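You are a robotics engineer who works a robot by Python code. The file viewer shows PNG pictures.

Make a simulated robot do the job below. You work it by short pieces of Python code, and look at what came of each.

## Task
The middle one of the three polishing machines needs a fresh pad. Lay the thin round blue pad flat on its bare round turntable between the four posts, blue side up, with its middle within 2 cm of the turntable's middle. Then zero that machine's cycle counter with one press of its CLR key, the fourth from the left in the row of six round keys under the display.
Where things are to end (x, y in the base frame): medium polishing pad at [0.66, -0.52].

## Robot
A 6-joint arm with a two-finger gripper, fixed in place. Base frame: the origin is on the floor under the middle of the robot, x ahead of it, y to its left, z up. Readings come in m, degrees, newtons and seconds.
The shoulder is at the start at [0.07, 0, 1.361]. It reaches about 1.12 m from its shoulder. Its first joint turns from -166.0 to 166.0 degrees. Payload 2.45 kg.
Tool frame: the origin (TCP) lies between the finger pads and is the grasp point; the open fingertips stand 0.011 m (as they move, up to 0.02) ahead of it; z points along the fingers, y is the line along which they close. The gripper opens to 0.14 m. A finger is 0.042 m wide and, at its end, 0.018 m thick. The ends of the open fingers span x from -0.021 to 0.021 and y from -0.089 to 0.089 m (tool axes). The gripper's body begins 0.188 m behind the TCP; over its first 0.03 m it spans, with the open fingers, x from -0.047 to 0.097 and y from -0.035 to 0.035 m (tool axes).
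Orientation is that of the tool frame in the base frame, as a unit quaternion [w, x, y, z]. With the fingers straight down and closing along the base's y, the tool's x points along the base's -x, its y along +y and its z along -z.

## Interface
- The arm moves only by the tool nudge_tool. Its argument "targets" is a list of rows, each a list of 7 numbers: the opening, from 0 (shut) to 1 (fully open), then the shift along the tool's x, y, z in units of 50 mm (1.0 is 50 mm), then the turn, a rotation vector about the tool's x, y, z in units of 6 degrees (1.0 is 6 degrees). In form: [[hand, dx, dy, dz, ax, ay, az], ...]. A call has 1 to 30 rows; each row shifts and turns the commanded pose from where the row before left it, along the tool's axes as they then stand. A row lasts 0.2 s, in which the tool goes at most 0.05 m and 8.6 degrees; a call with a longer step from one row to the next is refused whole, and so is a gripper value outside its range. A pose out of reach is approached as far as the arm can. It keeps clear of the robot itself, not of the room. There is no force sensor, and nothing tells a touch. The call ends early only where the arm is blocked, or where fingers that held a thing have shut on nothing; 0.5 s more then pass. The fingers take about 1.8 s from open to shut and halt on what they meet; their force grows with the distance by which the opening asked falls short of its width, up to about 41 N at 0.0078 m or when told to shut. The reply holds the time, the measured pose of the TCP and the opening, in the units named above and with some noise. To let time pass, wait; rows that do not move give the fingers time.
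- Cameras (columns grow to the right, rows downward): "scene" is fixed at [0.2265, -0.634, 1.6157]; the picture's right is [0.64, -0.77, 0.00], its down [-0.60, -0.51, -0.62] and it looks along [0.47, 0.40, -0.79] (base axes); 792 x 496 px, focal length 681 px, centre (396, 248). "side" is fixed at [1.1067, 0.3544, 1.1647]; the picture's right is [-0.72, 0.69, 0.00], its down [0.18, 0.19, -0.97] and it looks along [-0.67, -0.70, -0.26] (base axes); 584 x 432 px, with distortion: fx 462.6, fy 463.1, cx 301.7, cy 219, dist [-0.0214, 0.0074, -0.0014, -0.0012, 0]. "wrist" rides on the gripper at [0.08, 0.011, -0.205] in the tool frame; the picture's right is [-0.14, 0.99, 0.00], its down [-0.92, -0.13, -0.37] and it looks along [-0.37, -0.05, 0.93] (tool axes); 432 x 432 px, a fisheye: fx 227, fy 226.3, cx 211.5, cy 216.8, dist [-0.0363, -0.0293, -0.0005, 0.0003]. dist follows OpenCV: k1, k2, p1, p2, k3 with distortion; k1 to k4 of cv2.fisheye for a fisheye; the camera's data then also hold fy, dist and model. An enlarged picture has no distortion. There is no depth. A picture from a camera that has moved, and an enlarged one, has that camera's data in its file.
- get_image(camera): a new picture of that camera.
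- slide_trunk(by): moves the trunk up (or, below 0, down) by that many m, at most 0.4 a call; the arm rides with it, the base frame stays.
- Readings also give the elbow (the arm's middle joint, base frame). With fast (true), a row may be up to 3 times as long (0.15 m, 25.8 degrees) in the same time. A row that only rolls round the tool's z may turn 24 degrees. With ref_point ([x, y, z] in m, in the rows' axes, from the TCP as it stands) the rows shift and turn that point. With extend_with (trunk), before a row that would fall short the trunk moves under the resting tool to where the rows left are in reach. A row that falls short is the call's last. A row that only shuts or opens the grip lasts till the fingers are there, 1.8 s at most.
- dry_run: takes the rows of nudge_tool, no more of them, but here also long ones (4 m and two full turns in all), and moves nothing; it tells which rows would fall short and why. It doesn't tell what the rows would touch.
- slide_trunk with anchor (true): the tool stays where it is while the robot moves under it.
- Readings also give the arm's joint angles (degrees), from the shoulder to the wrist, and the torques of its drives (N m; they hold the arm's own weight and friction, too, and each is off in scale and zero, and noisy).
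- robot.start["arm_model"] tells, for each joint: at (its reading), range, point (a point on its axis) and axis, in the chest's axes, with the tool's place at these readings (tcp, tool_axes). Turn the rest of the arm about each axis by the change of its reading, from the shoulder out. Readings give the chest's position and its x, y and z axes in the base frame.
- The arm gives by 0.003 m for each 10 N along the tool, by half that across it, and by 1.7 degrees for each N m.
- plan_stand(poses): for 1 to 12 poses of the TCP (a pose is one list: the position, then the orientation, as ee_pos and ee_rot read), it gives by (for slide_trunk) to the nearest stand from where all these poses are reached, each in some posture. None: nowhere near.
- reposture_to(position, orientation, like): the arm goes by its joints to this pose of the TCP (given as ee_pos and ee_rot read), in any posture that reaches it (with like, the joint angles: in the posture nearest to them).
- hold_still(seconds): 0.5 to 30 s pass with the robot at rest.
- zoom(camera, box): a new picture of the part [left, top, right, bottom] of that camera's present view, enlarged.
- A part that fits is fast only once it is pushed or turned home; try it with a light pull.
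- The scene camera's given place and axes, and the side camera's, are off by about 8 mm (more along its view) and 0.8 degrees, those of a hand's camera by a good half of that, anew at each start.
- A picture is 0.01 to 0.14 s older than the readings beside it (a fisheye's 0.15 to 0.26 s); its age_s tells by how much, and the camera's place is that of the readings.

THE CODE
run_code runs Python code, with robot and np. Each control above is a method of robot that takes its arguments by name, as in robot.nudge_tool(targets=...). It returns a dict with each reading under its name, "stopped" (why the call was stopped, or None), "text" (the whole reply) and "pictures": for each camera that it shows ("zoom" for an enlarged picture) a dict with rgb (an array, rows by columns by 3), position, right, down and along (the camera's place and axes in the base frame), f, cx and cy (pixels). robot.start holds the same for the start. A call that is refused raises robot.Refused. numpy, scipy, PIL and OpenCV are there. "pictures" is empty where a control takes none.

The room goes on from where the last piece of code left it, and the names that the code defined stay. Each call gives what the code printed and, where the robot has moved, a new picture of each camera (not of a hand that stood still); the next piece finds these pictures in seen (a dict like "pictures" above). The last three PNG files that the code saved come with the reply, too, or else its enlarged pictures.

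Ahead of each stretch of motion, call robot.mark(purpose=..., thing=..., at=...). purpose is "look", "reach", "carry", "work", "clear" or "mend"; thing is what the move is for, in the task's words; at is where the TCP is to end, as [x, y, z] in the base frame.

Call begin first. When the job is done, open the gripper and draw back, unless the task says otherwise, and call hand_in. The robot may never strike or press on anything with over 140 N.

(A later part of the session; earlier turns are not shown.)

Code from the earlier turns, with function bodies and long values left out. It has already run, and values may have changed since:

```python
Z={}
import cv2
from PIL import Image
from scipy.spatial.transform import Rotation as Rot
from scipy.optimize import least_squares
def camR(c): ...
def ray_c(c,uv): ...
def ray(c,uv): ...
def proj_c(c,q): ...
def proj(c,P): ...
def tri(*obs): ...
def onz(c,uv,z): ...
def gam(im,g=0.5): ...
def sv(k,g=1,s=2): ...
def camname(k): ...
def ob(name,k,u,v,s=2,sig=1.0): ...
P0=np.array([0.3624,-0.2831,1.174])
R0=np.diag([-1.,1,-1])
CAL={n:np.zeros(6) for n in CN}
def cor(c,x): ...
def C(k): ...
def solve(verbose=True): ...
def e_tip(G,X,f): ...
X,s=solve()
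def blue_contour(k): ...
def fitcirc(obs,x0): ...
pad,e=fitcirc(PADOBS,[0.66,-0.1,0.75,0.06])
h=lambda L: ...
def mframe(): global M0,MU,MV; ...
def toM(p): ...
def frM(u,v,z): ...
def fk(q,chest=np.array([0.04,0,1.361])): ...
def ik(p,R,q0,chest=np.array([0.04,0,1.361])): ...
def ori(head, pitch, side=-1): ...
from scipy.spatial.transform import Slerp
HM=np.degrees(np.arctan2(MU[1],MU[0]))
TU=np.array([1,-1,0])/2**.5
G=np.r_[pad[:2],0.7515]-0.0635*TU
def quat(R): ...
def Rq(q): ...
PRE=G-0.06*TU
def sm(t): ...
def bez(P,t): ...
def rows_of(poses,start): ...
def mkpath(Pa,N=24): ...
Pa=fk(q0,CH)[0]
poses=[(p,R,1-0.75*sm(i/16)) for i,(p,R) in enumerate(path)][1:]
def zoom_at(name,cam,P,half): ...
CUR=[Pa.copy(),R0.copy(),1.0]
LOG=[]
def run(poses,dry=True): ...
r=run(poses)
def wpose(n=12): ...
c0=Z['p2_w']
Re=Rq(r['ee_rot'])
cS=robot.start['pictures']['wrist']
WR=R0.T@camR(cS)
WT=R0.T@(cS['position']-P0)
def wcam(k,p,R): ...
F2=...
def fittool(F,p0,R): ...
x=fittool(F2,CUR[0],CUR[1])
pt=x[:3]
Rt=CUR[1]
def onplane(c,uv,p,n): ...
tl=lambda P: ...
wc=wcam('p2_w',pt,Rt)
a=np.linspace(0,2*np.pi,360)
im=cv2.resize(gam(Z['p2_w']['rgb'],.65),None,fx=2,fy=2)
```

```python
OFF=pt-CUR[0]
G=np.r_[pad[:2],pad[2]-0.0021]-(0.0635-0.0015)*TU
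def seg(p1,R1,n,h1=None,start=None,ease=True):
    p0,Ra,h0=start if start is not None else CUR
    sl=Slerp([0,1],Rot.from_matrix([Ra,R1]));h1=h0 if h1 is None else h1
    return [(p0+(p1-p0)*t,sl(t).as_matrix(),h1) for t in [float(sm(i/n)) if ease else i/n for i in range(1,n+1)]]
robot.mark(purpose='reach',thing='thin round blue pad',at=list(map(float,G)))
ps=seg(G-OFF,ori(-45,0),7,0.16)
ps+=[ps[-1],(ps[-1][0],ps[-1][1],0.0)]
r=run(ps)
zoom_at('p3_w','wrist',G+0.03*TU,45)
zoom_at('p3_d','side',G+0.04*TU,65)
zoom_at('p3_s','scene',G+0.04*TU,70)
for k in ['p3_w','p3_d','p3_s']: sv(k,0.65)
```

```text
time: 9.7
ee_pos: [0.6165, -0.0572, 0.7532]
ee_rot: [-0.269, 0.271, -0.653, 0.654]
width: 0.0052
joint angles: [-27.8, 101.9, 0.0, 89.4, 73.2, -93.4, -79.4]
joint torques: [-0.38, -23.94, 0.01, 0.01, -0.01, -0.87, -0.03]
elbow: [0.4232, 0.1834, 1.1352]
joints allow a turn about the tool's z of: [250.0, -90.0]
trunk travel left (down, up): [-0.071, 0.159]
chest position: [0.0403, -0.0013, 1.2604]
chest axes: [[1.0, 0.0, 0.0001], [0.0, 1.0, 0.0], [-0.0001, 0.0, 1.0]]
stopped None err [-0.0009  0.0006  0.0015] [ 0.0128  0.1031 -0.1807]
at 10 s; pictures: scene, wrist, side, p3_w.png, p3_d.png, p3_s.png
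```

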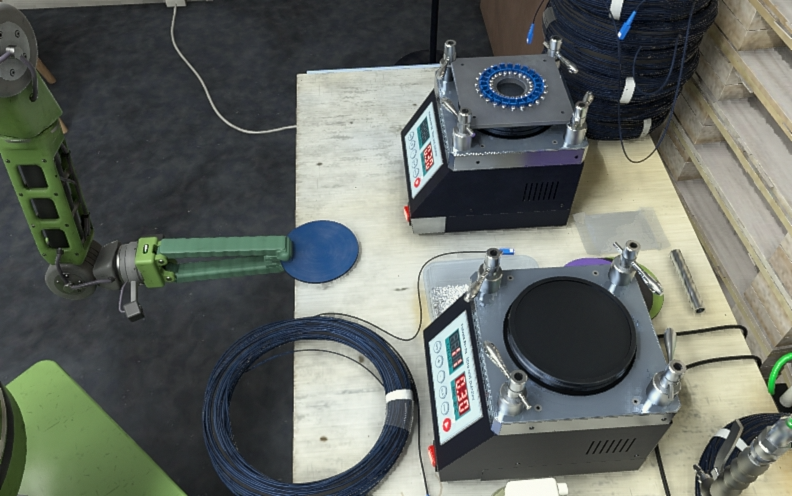

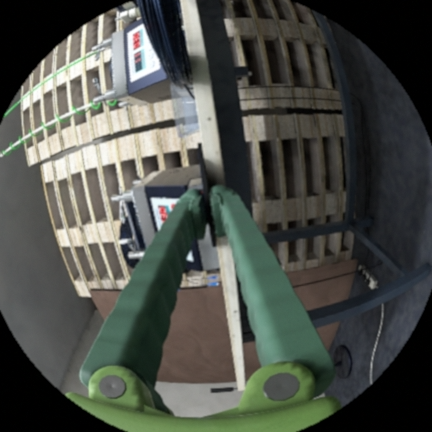

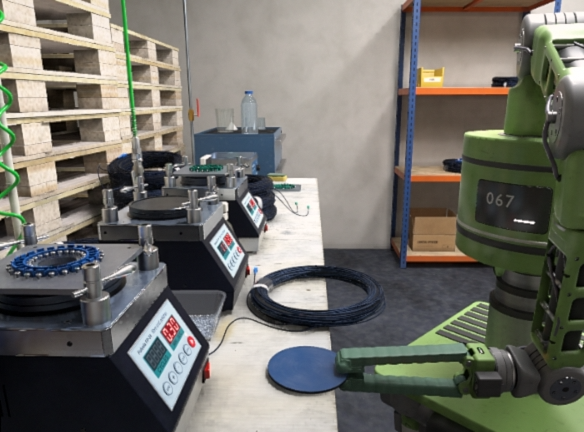

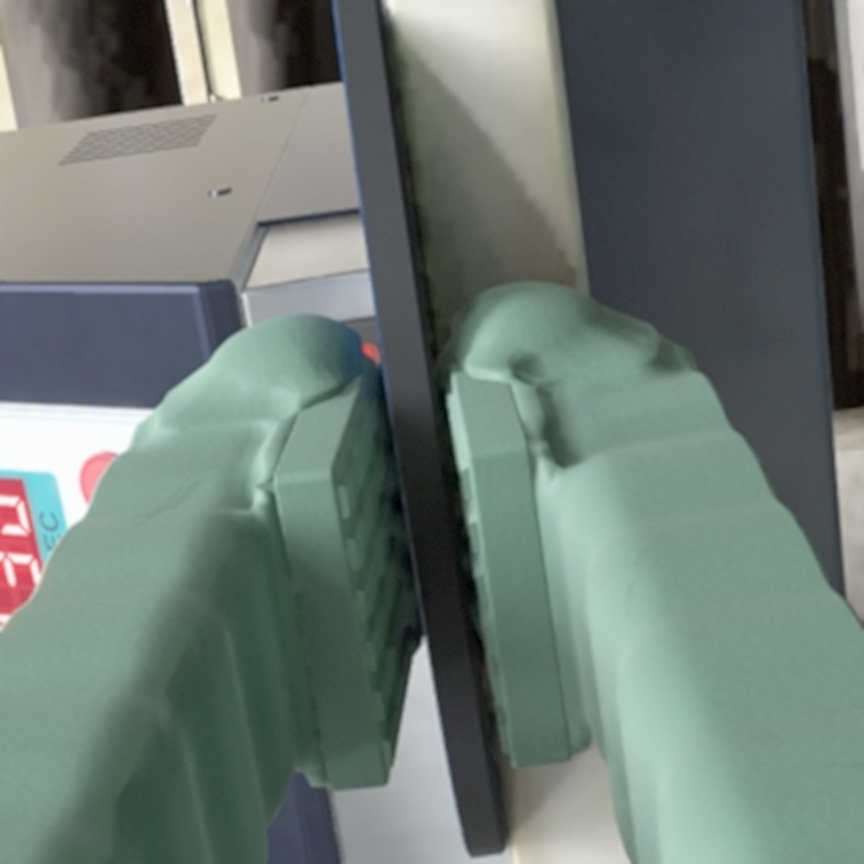

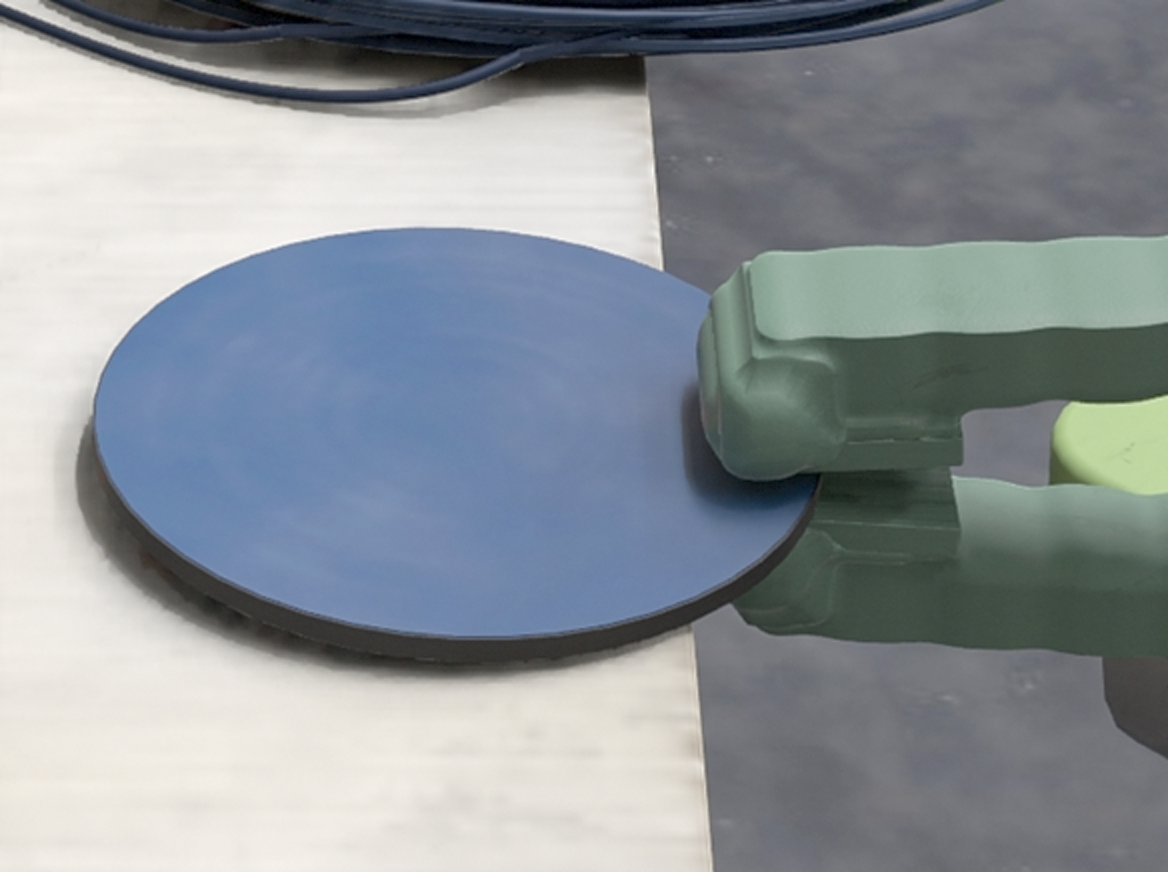

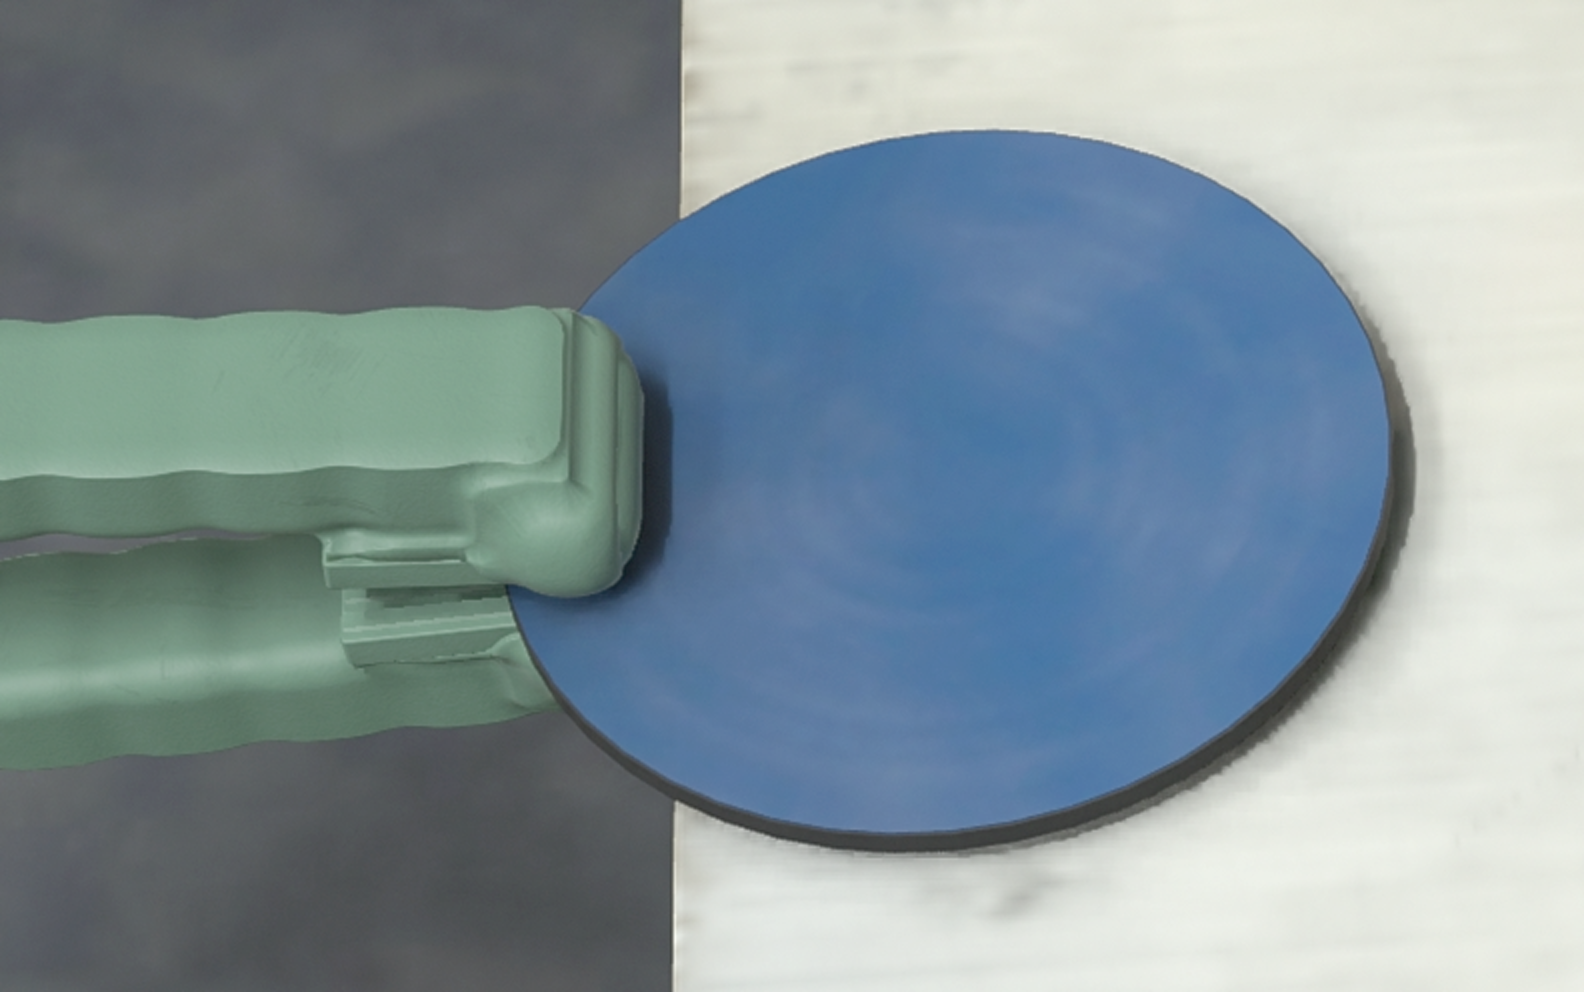

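```python
Rp=ori(HM,16)
FAR=np.array([0,0.0022,0.1255])
PL=frM(0.064,0,0.951)-Rp@FAR;print(toM(PL))
HOV=PL+[0,0,0.025]
N=24;sl=Slerp([0,1],Rot.from_matrix([CUR[1],Rp]));carry=[]
obst=[]
for n in ['FL','FR','BL','BR']: obst+=[X[n]-[0,0,d] for d in np.linspace(0,0.06,7)]
for n in ['FL','FR']: obst+=[X['lev'+n]*(1-t)+t*(X[n]-[0,0,0.022]) for t in np.linspace(0,1,7)]
obst=np.array(obst)
a=np.linspace(0,2*np.pi,40)
body=np.r_[np.c_[0.0635*np.cos(a),a*0+0.002,0.062+0.0635*np.sin(a)],np.c_[0.035*np.cos(a),a*0+0.002,0.062+0.035*np.sin(a)],[[sx,0.03,z] for sx in (-0.02,0.02) for z in np.linspace(-0.2,0.02,23)]]
for i in range(1,N+1):
    t=0.25*i/N+0.75*float(sm(i/N))
    p=bez([CUR[0],CUR[0]+[0,0,0.27],HOV-0.035*MU+[0,0,0.16],HOV],t);R=sl(float(sm((t-0.12)/0.8))).as_matrix()
    B=p+body@R.T;d=np.linalg.norm(B[:,None]-obst[None],axis=2).min()
    print(i,toM(p).round(3),round(d,3),round(np.linalg.norm(p-(carry[-1][0] if carry else CUR[0])),3));carry.append((p,R,0.0))
print(robot.dry_run(targets=rows_of(carry,CUR[:2]))['text'])
```

```text
[-0.056   0.      0.9877]
1 [-0.365  0.287  0.763] 0.297 0.011
2 [-0.364  0.287  0.78 ] 0.287 0.017
3 [-0.362  0.284  0.802] 0.273 0.022
4 [-0.358  0.28   0.827] 0.256 0.026
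5 [-0.351  0.273  0.855] 0.236 0.03
6 [-0.342  0.263  0.885] 0.214 0.033
7 [-0.329  0.25   0.915] 0.19 0.036
8 [-0.313  0.233  0.945] 0.166 0.038
9 [-0.294  0.214  0.974] 0.139 0.04
10 [-0.272  0.192  1.   ] 0.108 0.041
11 [-0.249  0.168  1.024] 0.077 0.041
12 [-0.224  0.144  1.043] 0.052 0.04
13 [-0.199  0.119  1.059] 0.044 0.038
14 [-0.174  0.096  1.07 ] 0.055 0.036
15 [-0.151  0.074  1.076] 0.064 0.033
16 [-0.13   0.054  1.078] 0.061 0.029
17 [-0.111  0.038  1.076] 0.054 0.025
18 [-0.095  0.025  1.07 ] 0.054 0.021
19 [-0.082  0.015  1.061] 0.056 0.018
20 [-0.073  0.008  1.051] 0.055 0.016
21 [-0.065  0.003  1.039] 0.046 0.014
22 [-0.061  0.001  1.029] 0.036 0.012
23 [-0.058  0.     1.019] 0.028 0.01
24 [-0.056  0.     1.013] 0.023 0.007
every row is in reach
at 10 s; pictures: scene, wrist, side
```

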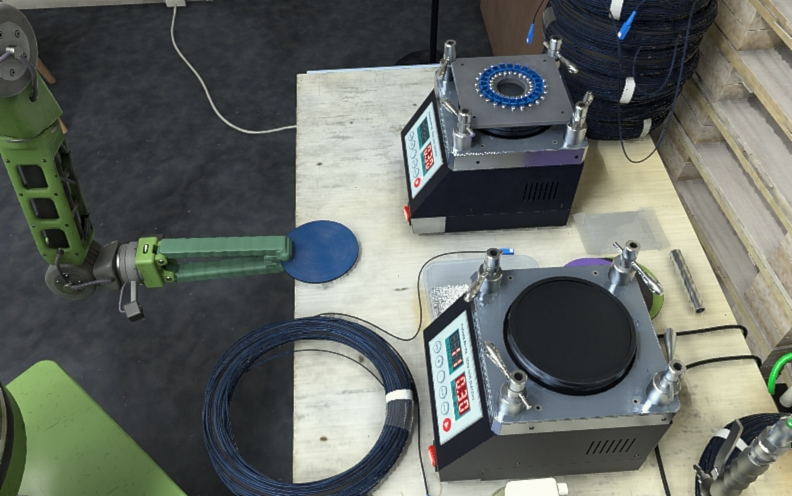

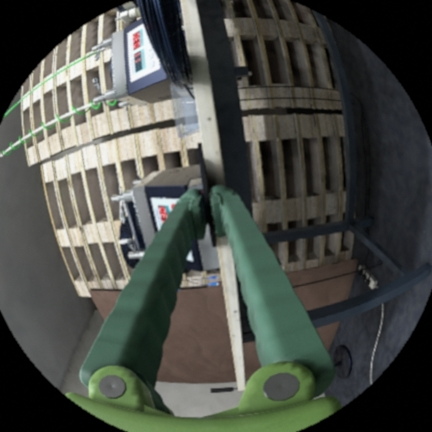

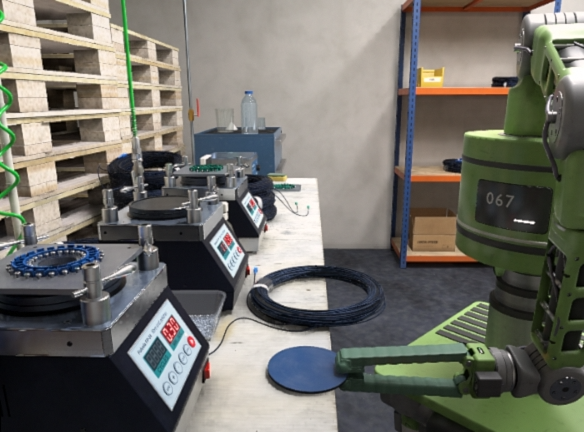

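```python
zoom_at('tt3_s','scene',frM(0,0,0.953),100)
robot.mark(purpose='carry',thing='thin round blue pad',at=list(map(float,PL)))
r=run(carry)
zoom_at('h_w','wrist',frM(-0.02,0,0.98),75)
zoom_at('h_d','side',frM(-0.025,0,0.98),60)
zoom_at('h_s','scene',frM(-0.025,0,0.98),125)
for k in ['h_w','h_d','h_s']: sv(k,0.65)
```

```text
time: 14.9
ee_pos: [0.626, -0.4799, 1.013]
ee_rot: [0.225, -0.301, 0.741, -0.557]
width: 0.0048
joint angles: [37.0, 52.6, 0.0, 122.2, 9.2, -68.7, -90.9]
joint torques: [0.4, -27.18, -0.02, -4.07, -0.16, -1.66, -0.12]
elbow: [0.3538, -0.2155, 1.4829]
joints allow a turn about the tool's z of: [260.0, -80.0]
trunk travel left (down, up): [-0.071, 0.159]
chest position: [0.0406, -0.0013, 1.2604]
chest axes: [[1.0, 0.0, -0.0002], [0.0, 1.0, 0.0], [0.0002, 0.0, 1.0]]
stopped None err [-0.0004  0.0002  0.0003] [-0.1799  0.0512 -0.0963]
at 15 s; pictures: scene, wrist, side, h_w.png, h_d.png, h_s.png
```

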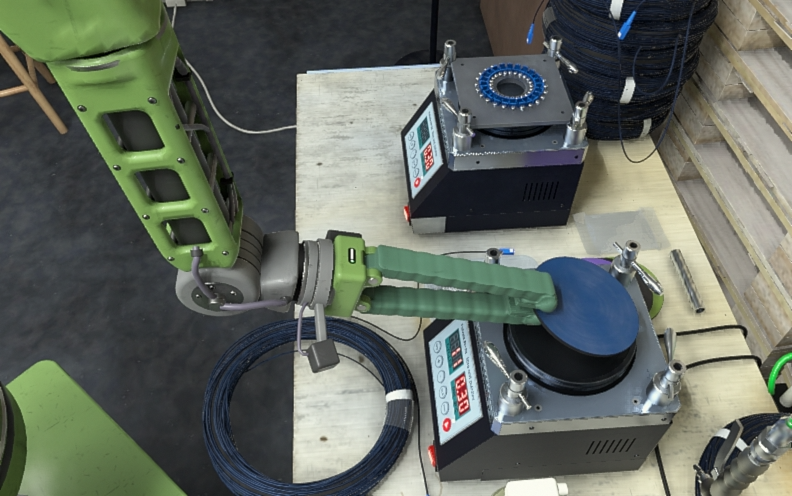

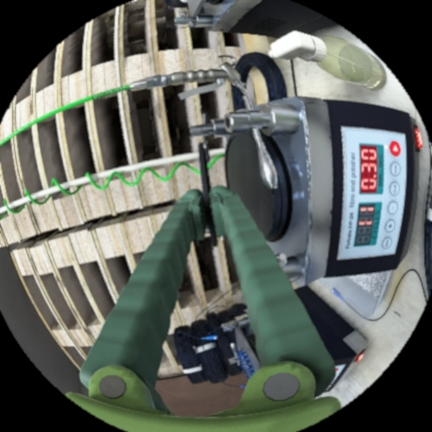

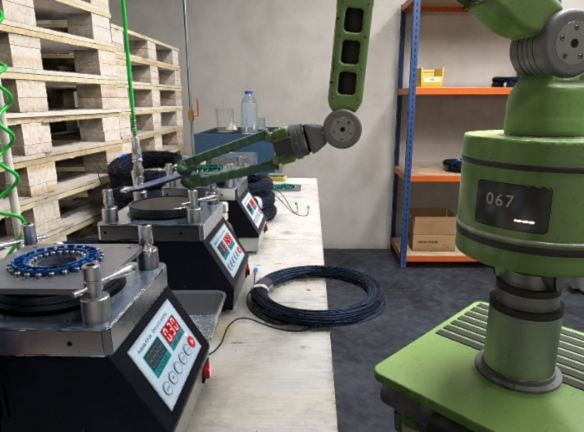

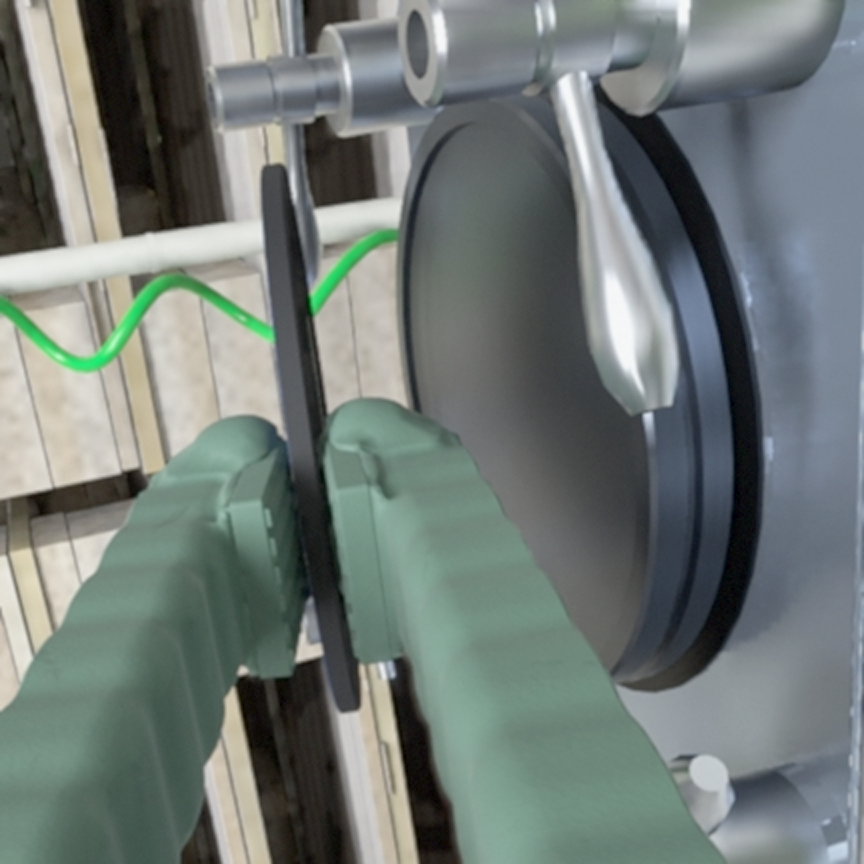

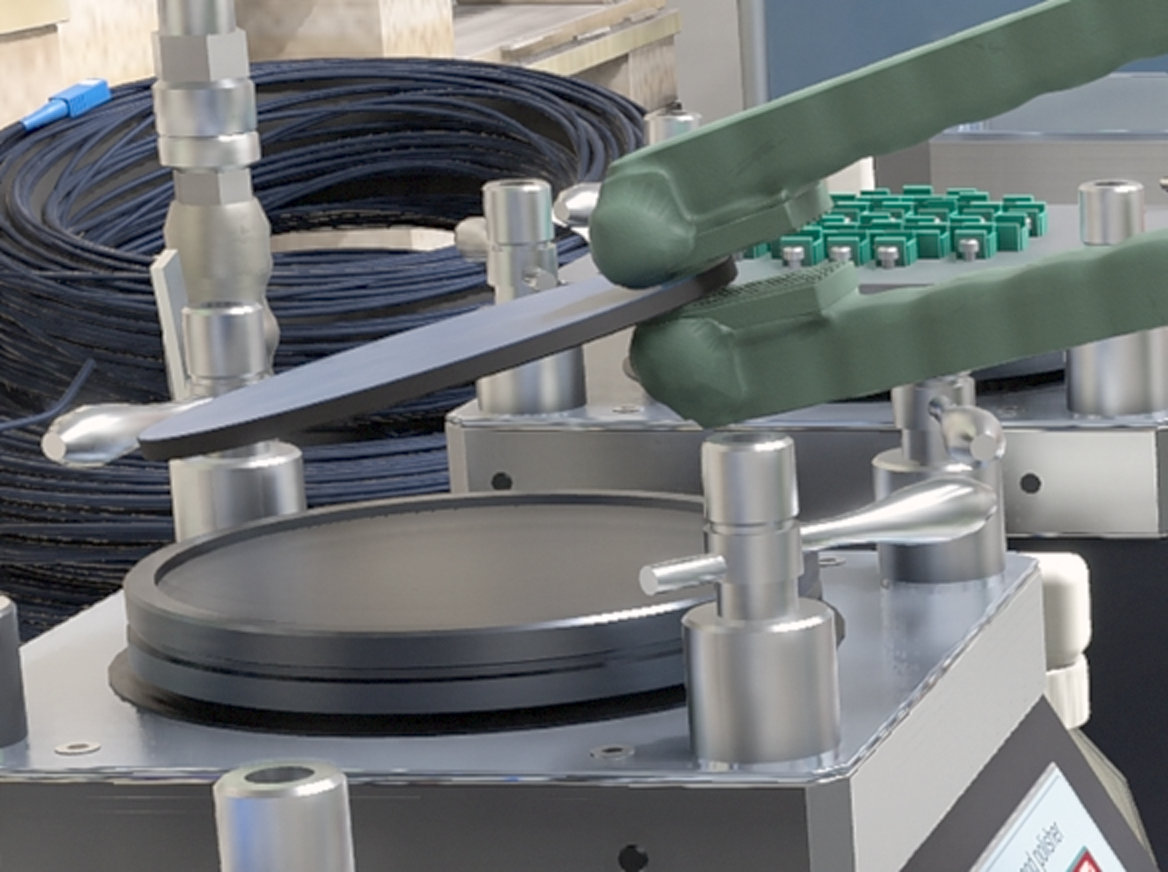

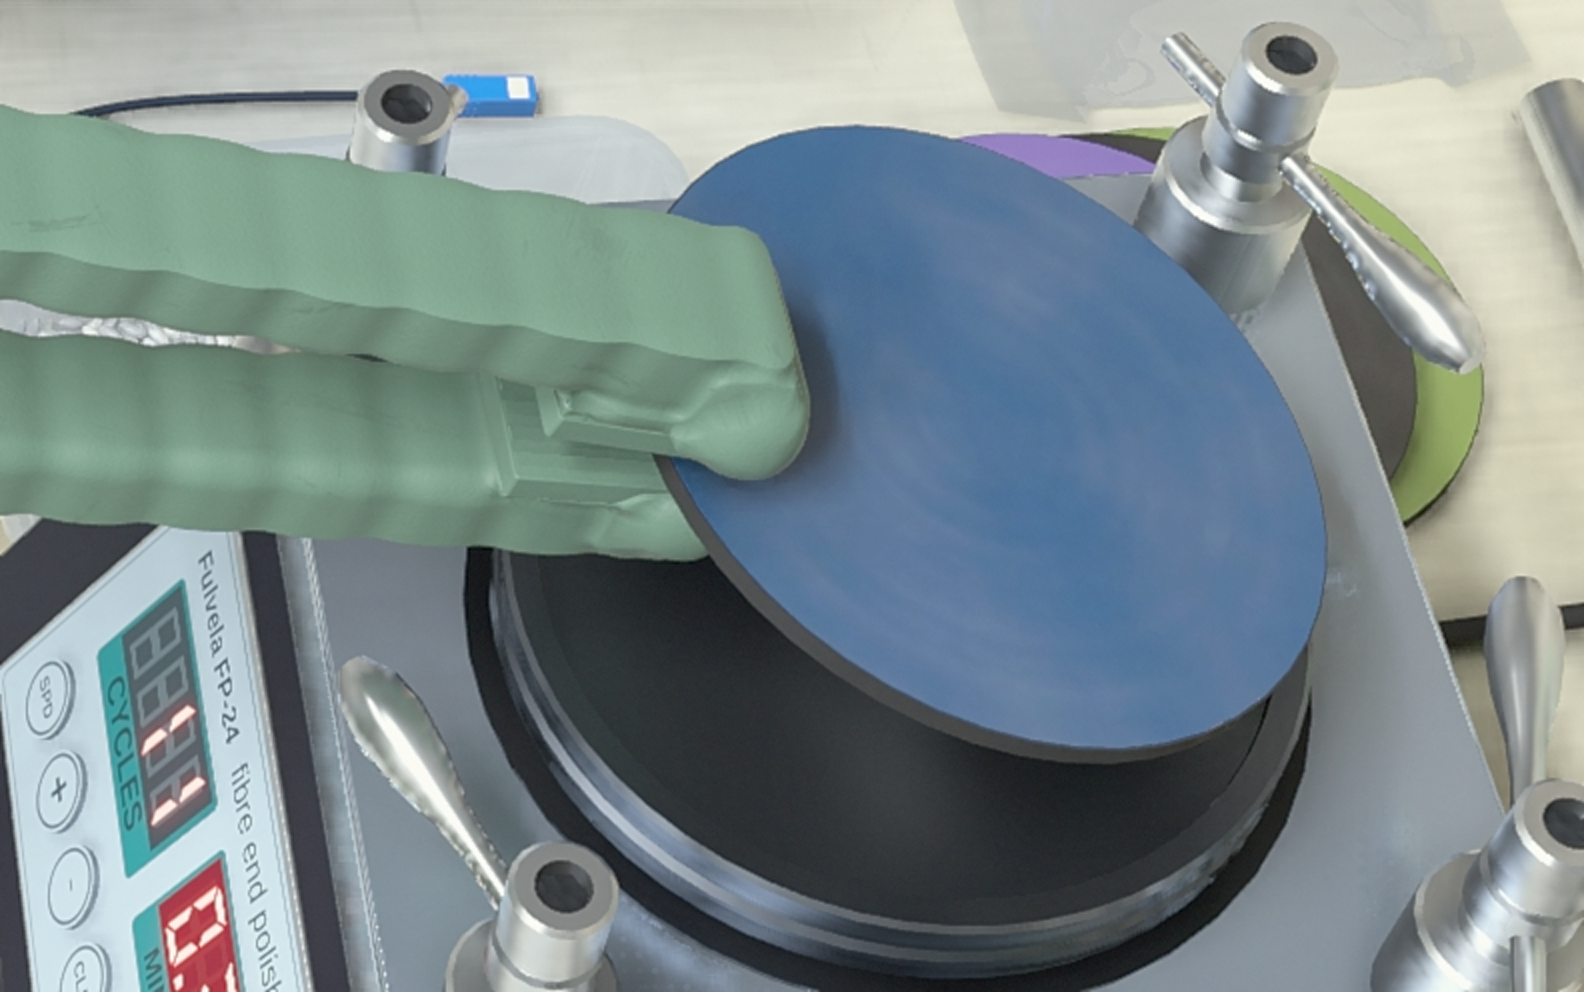

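```python
cs=blue_contour('h_s');cs=cs[~((cs[:,0]<420)&(cs[:,1]>100)&(cs[:,1]<250))&~((cs[:,0]>470)&(cs[:,1]<165))]
ds=h([(139,438),(160,441),(230,428),(330,401),(450,365),(560,329),(660,290),(200,402),(300,364),(400,331),(500,302),(590,279)])
def fitpad(obs,x0):
    def res(x):
        c=frM(*x[:3]);n=MU*x[3]+MV*x[4]+[0,0,1];n/=np.linalg.norm(n)
        e1=np.cross(MV,n);e1/=np.linalg.norm(e1);e2=np.cross(n,e1);a=np.linspace(0,2*np.pi,721)
        cir=c+x[5]*(np.outer(np.cos(a),e1)+np.outer(np.sin(a),e2));out=[]
        for k,p in obs:
            q=proj(C(k),cir);j=np.linalg.norm(p[:,None]-q[None,:-1],axis=2).argmin(1);t=q[j+1]-q[j];t/=np.linalg.norm(t,axis=1,keepdims=True)
            d=p-q[j];out.append((d[:,0]*t[:,1]-d[:,1]*t[:,0])*(20/len(p))**.5)
        return np.concatenate(out)
    s=least_squares(res,x0,x_scale=0.01,loss='soft_l1');print('pad M',s.x[:3],'tilt',np.degrees(np.arctan(s.x[3:5])),'r',s.x[5],'cost',s.cost);return s.x
xp=fitpad([('h_s',cs[::6]),('h_d',ds)],[0.004,0,0.998,0.28,0,0.063])
print('expected',toM(CUR[0]+CUR[1]@[0,-0.0022,0.062]))
F3=[((1,1),'h_s',(512,476)),((1,-1),'h_s',(546,435)),((-1,1),'h_d',(816,291)),((1,1),'h_d',(849,260)),((-1,-1),'h_d',(796,233)),
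 ((1,-1),'h_w',(263,502)),((-1,-1),'h_w',(293,676)),((1,1),'h_w',(339,490)),((-1,1),'h_w',(362,663))]
x=fittool(F3,CUR[0],CUR[1]);pth=x[:3];Rth=CUR[1].copy()
def circ(c,r,n=240): a=np.linspace(0,2*np.pi,n);return c+r*np.c_[np.cos(a),np.sin(a),a*0]
def overlay(k,cam,Ps,name,g=0.55):
    im=cv2.resize(gam(Z[k]['rgb'],g),None,fx=2,fy=2,interpolation=cv2.INTER_CUBIC)
    for P,col in zip(Ps,[(255,255,0),(255,0,0),(0,255,255),(255,0,255)]*3):
        for u,v in proj(cam,P)*2: cv2.circle(im,(int(u),int(v)),1,col,-1)
    Image.fromarray(im).save(name+'.png')
Ps=[circ(frM(0,0,0.9537),0.0655,120),circ(frM(0,0,0.9537),0.071,120)]
overlay('tt3_s',C('tt3_s'),Ps,'o1');overlay('h_w',wcam('h_w',pth,Rth),Ps+[X['levFR'],X['levFL'],X['FR'],X['BR']],'o2')
zoom_at('k_w','wrist',X['mMIN']+[0.01,-0.01,0.02],75);sv('k_w')
```

```text
pad M [0.0044 0.0002 0.9999] tilt [15.4285  0.4877] r 0.06321617123135426 cost 74.31408616929298
expected [0.0042 0.     0.9977]
tool [ 0.6276 -0.4792  1.0136] minus cmd [0.0011 0.0009 0.0009] corner [ 0.0159  0.0061 -0.024 ] res [ 1.3 -0.2 -0.7 -0.1 -0.4 -1.4  1.6  2.4 -0.2 -0.7 -0.7 -0.5 -0.8 -1.  -1.6  0.4 -0.2  1. ]
at 15 s; pictures: o1.png, o2.png, k_w.png
```

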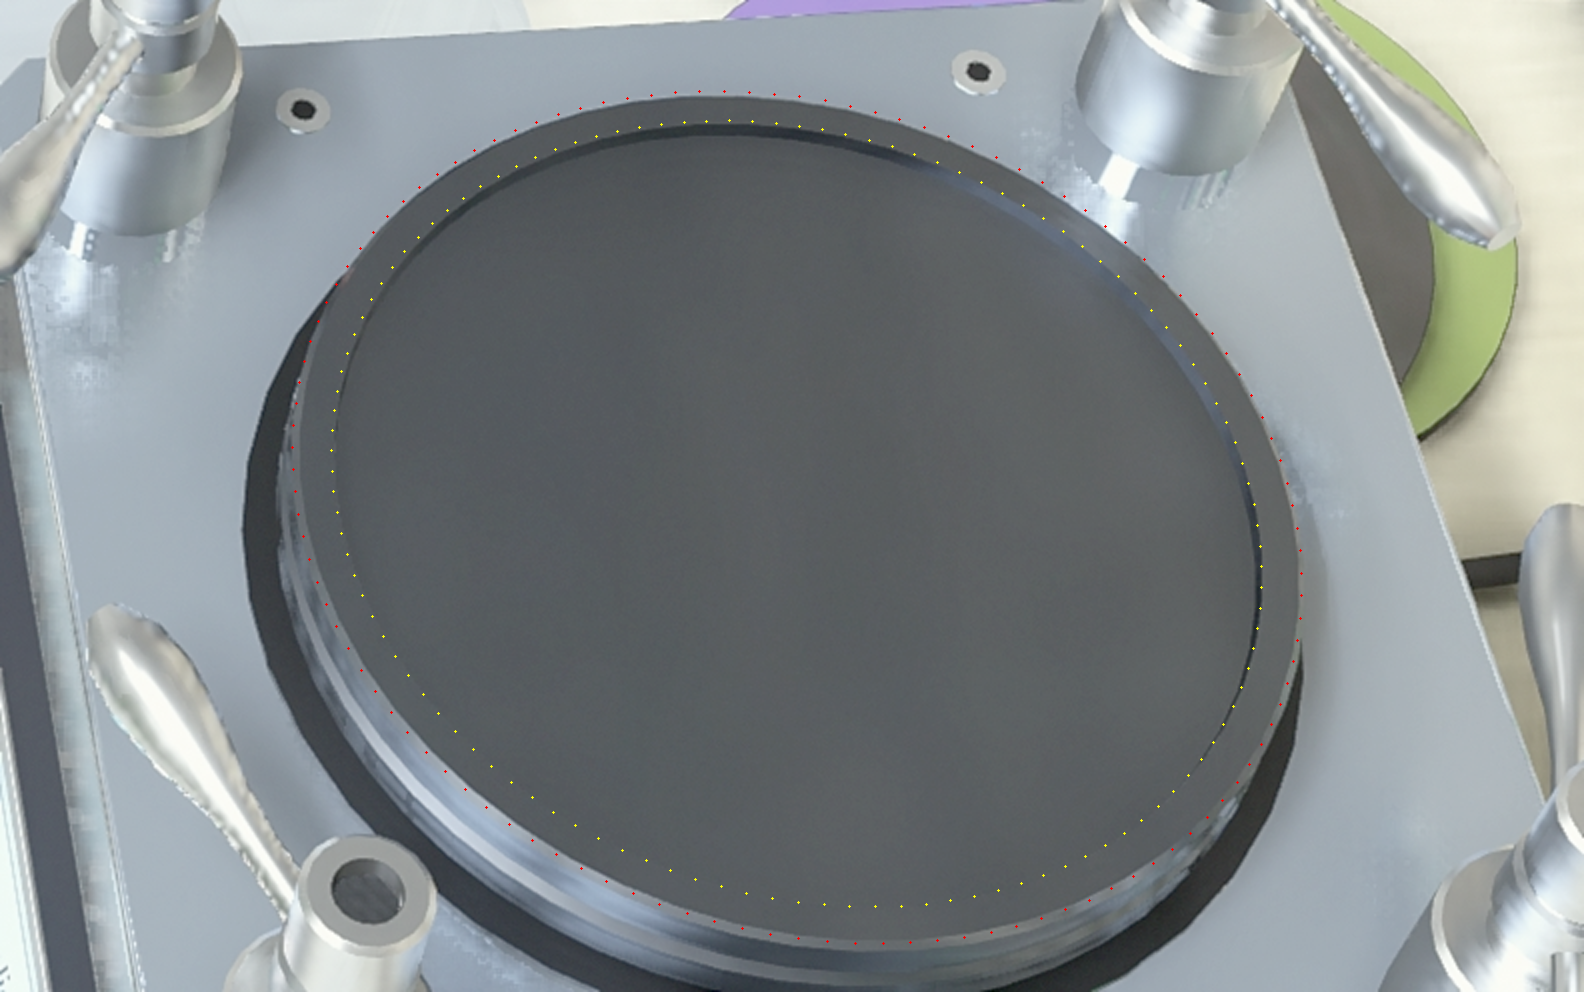

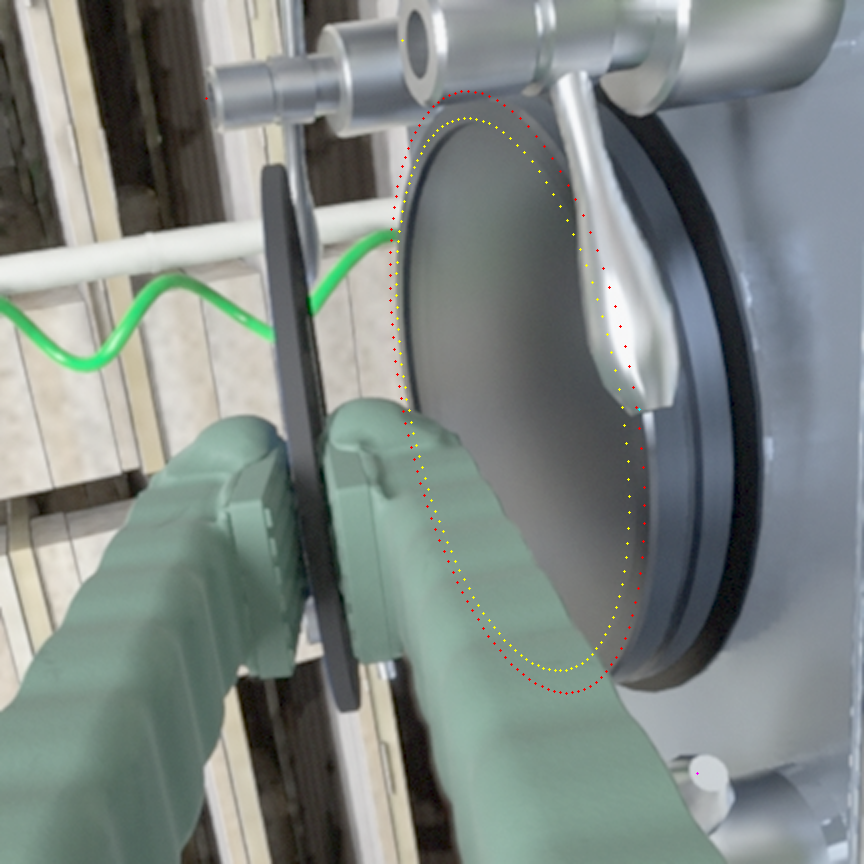

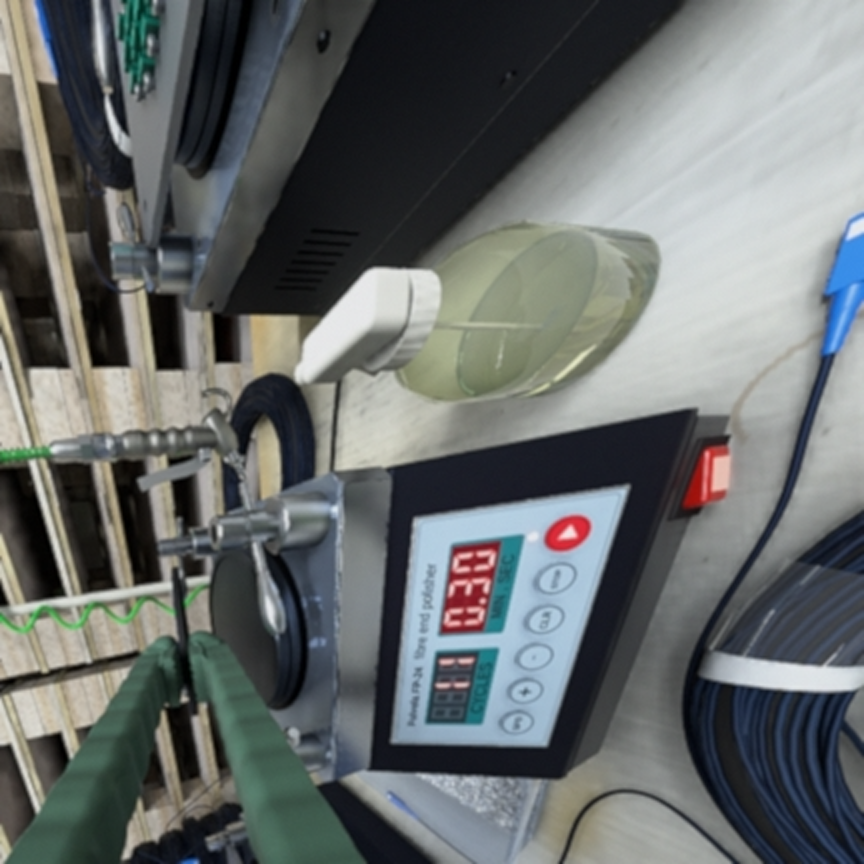

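```python
ms=h([(672,208),(720,162),(780,135),(860,126),(960,141),(1060,179),(1140,232),(1240,327),(1300,430),(1326,545),(1308,640),(1265,697),(1190,737),(1110,747),(1000,731),(900,688),(800,615),(720,530)])
xp=fitpad([('h_s',ms),('h_d',ds)],xp)
def padcirc(x,dz=0,r=None,n=150):
    c=frM(*x[:3]);nn=MU*x[3]+MV*x[4]+[0,0,1];nn/=np.linalg.norm(nn)
    e1=np.cross(MV,nn);e1/=np.linalg.norm(e1);e2=np.cross(nn,e1);a=np.linspace(0,2*np.pi,n)
    return c+dz*nn+(r or x[5])*(np.outer(np.cos(a),e1)+np.outer(np.sin(a),e2))
Ps=[padcirc(xp),padcirc(xp,-0.0045),circ(frM(0,0,0.9532),0.065,120),circ(frM(0,0,0.951),0.065,120)]
overlay('h_s',C('h_s'),Ps,'o1');overlay('h_d',C('h_d'),Ps,'o2');overlay('h_w',wcam('h_w',pth,Rth),Ps,'o3')
print('far bottom edge',toM(padcirc(xp,-0.0045,0.0635)[0]),'tool',toM(pth))
```

```text
pad M [0.0048 0.0004 0.9999] tilt [15.5138  0.5188] r 0.0633085646500195 cost 5.903582138597006
far bottom edge [0.0647 0.0004 0.9786] tool [-0.0559  0.0015  1.0136]
at 15 s; pictures: o1.png, o2.png, o3.png
```

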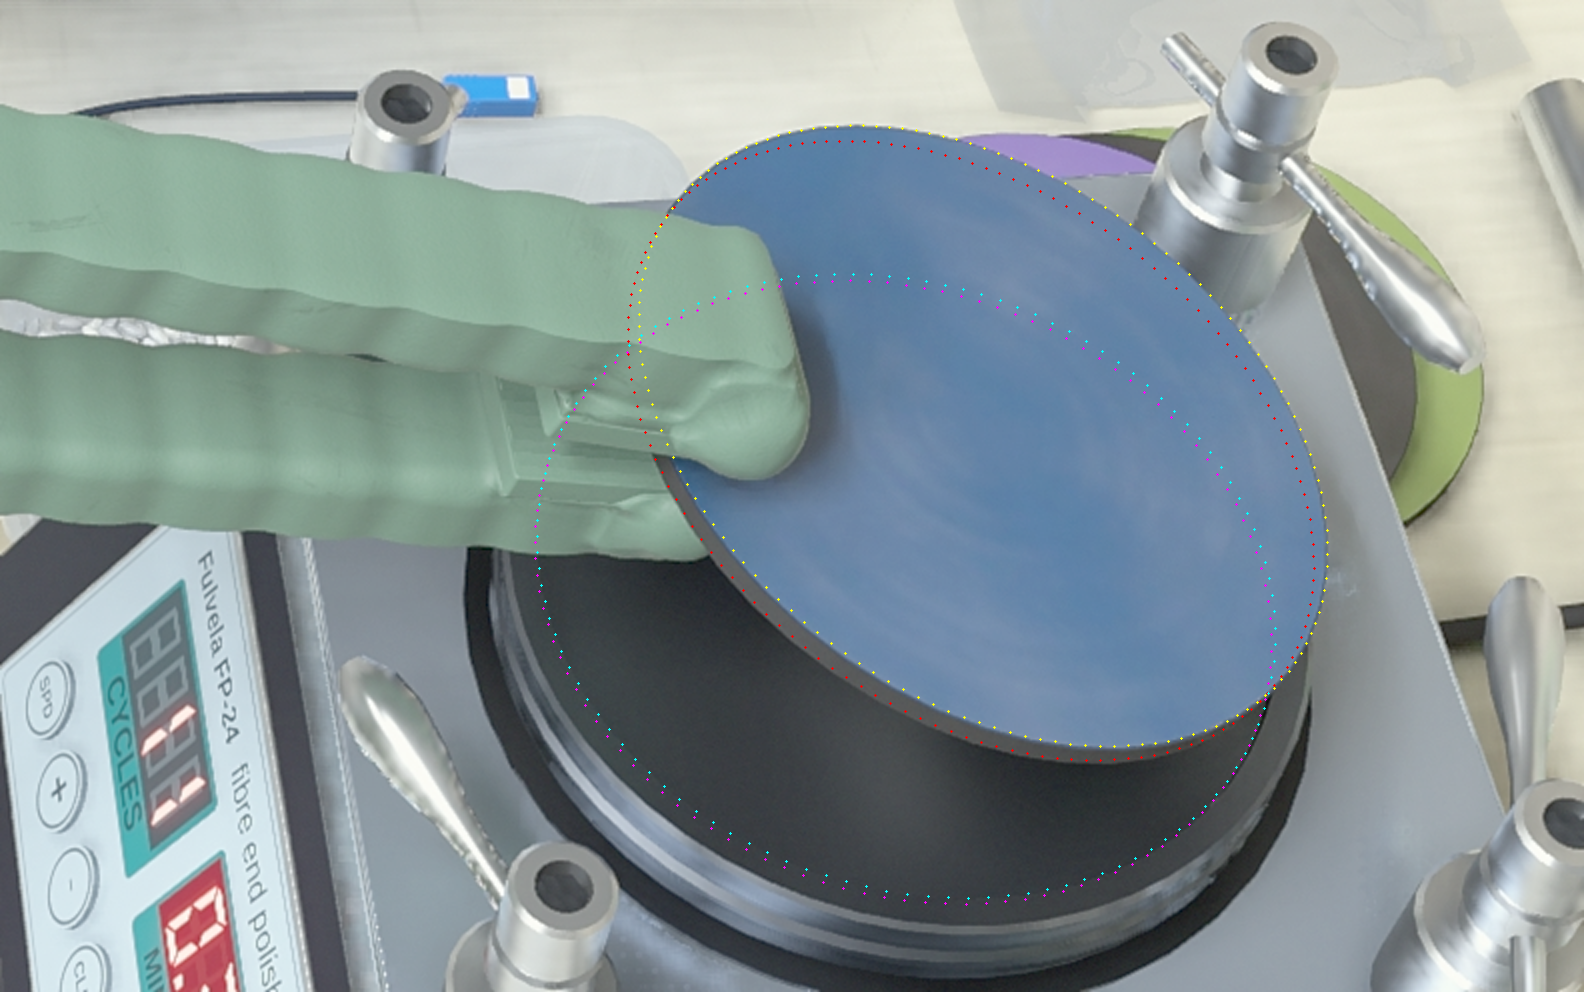

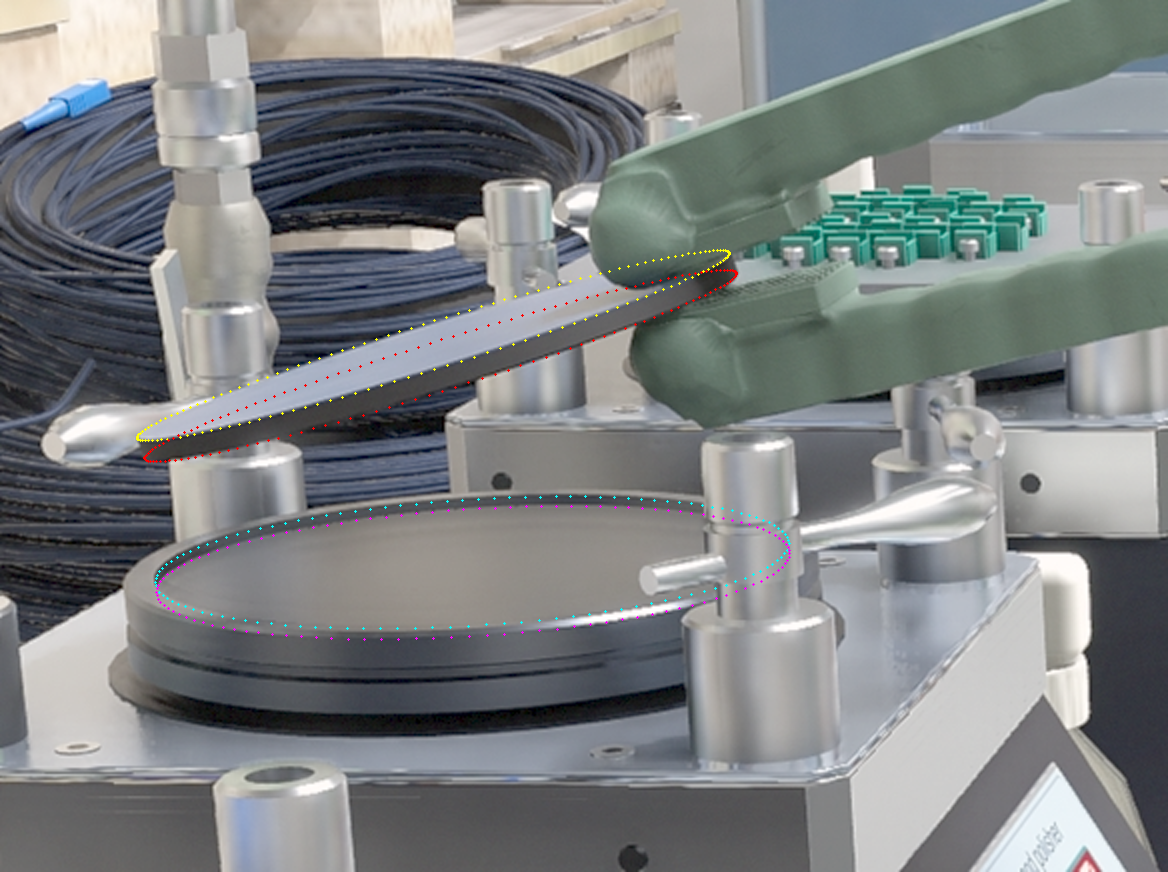

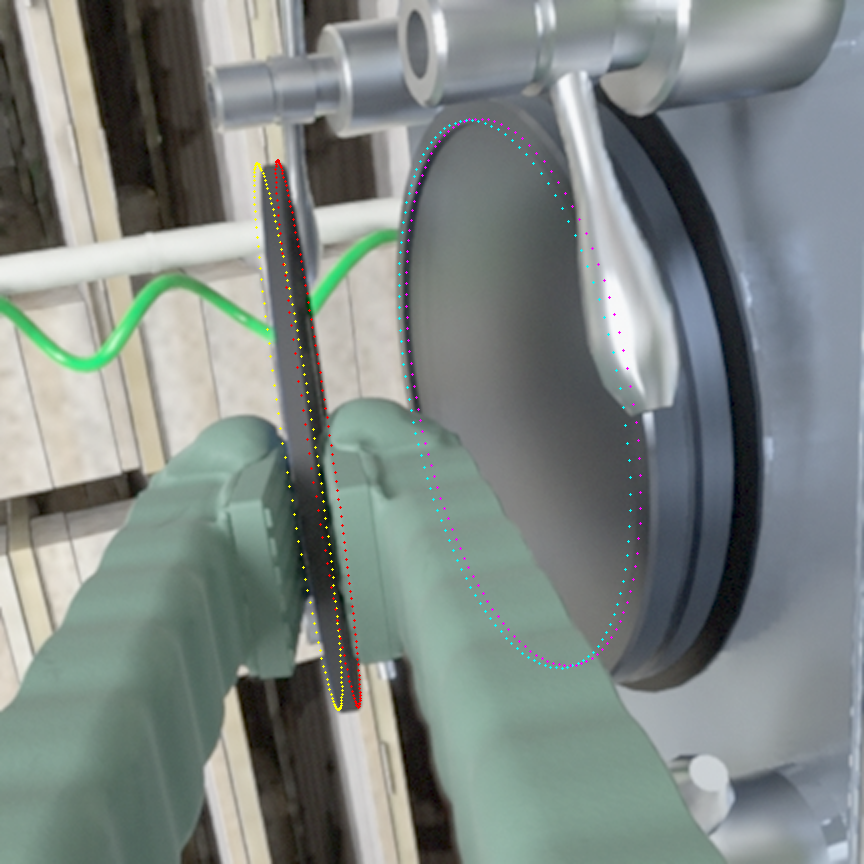

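```python
OFF=pth-CUR[0]
far=padcirc(xp,-0.0043,0.0635)[0];FAR=Rth.T@(far-pth);print(FAR)
Rp=ori(HM,17.5);PL=frM(0.0632,0.0,0.9515)-Rp@FAR;print(toM(PL))
robot.mark(purpose='carry',thing='thin round blue pad',at=list(map(float,PL-OFF)))
r=run(seg(PL-OFF,Rp,6))
def look(tag,P=None):
    P=frM(-0.025,0,0.97) if P is None else P
    zoom_at(tag+'_w','wrist',P,75);zoom_at(tag+'_d','side',P,60);zoom_at(tag+'_s','scene',P,125)
    for k in ['_w','_d','_s']: sv(tag+k,0.65)
look('a')
```

```text
[0.0011 0.0002 0.1256]
[-0.0566  0.0011  0.9895]
time: 16.5
ee_pos: [0.6261, -0.4793, 0.9905]
ee_rot: [0.223, -0.303, 0.747, -0.548]
width: 0.0048
joint angles: [37.2, 54.9, 0.0, 120.9, 9.0, -68.4, -90.6]
joint torques: [-0.23, -25.67, 0.1, -3.84, -0.15, -1.3, -0.03]
elbow: [0.3618, -0.2211, 1.4639]
joints allow a turn about the tool's z of: [260.0, -80.0]
trunk travel left (down, up): [-0.071, 0.159]
chest position: [0.0404, -0.0013, 1.2604]
chest axes: [[1.0, 0.0, 0.0], [0.0, 1.0, 0.0], [0.0, 0.0, 1.0]]
stopped None err [0.0004 0.0006 0.0019] [ 0.0526 -0.0617  0.0451]
at 16 s; pictures: scene, wrist, side, a_w.png, a_d.png, a_s.png
```

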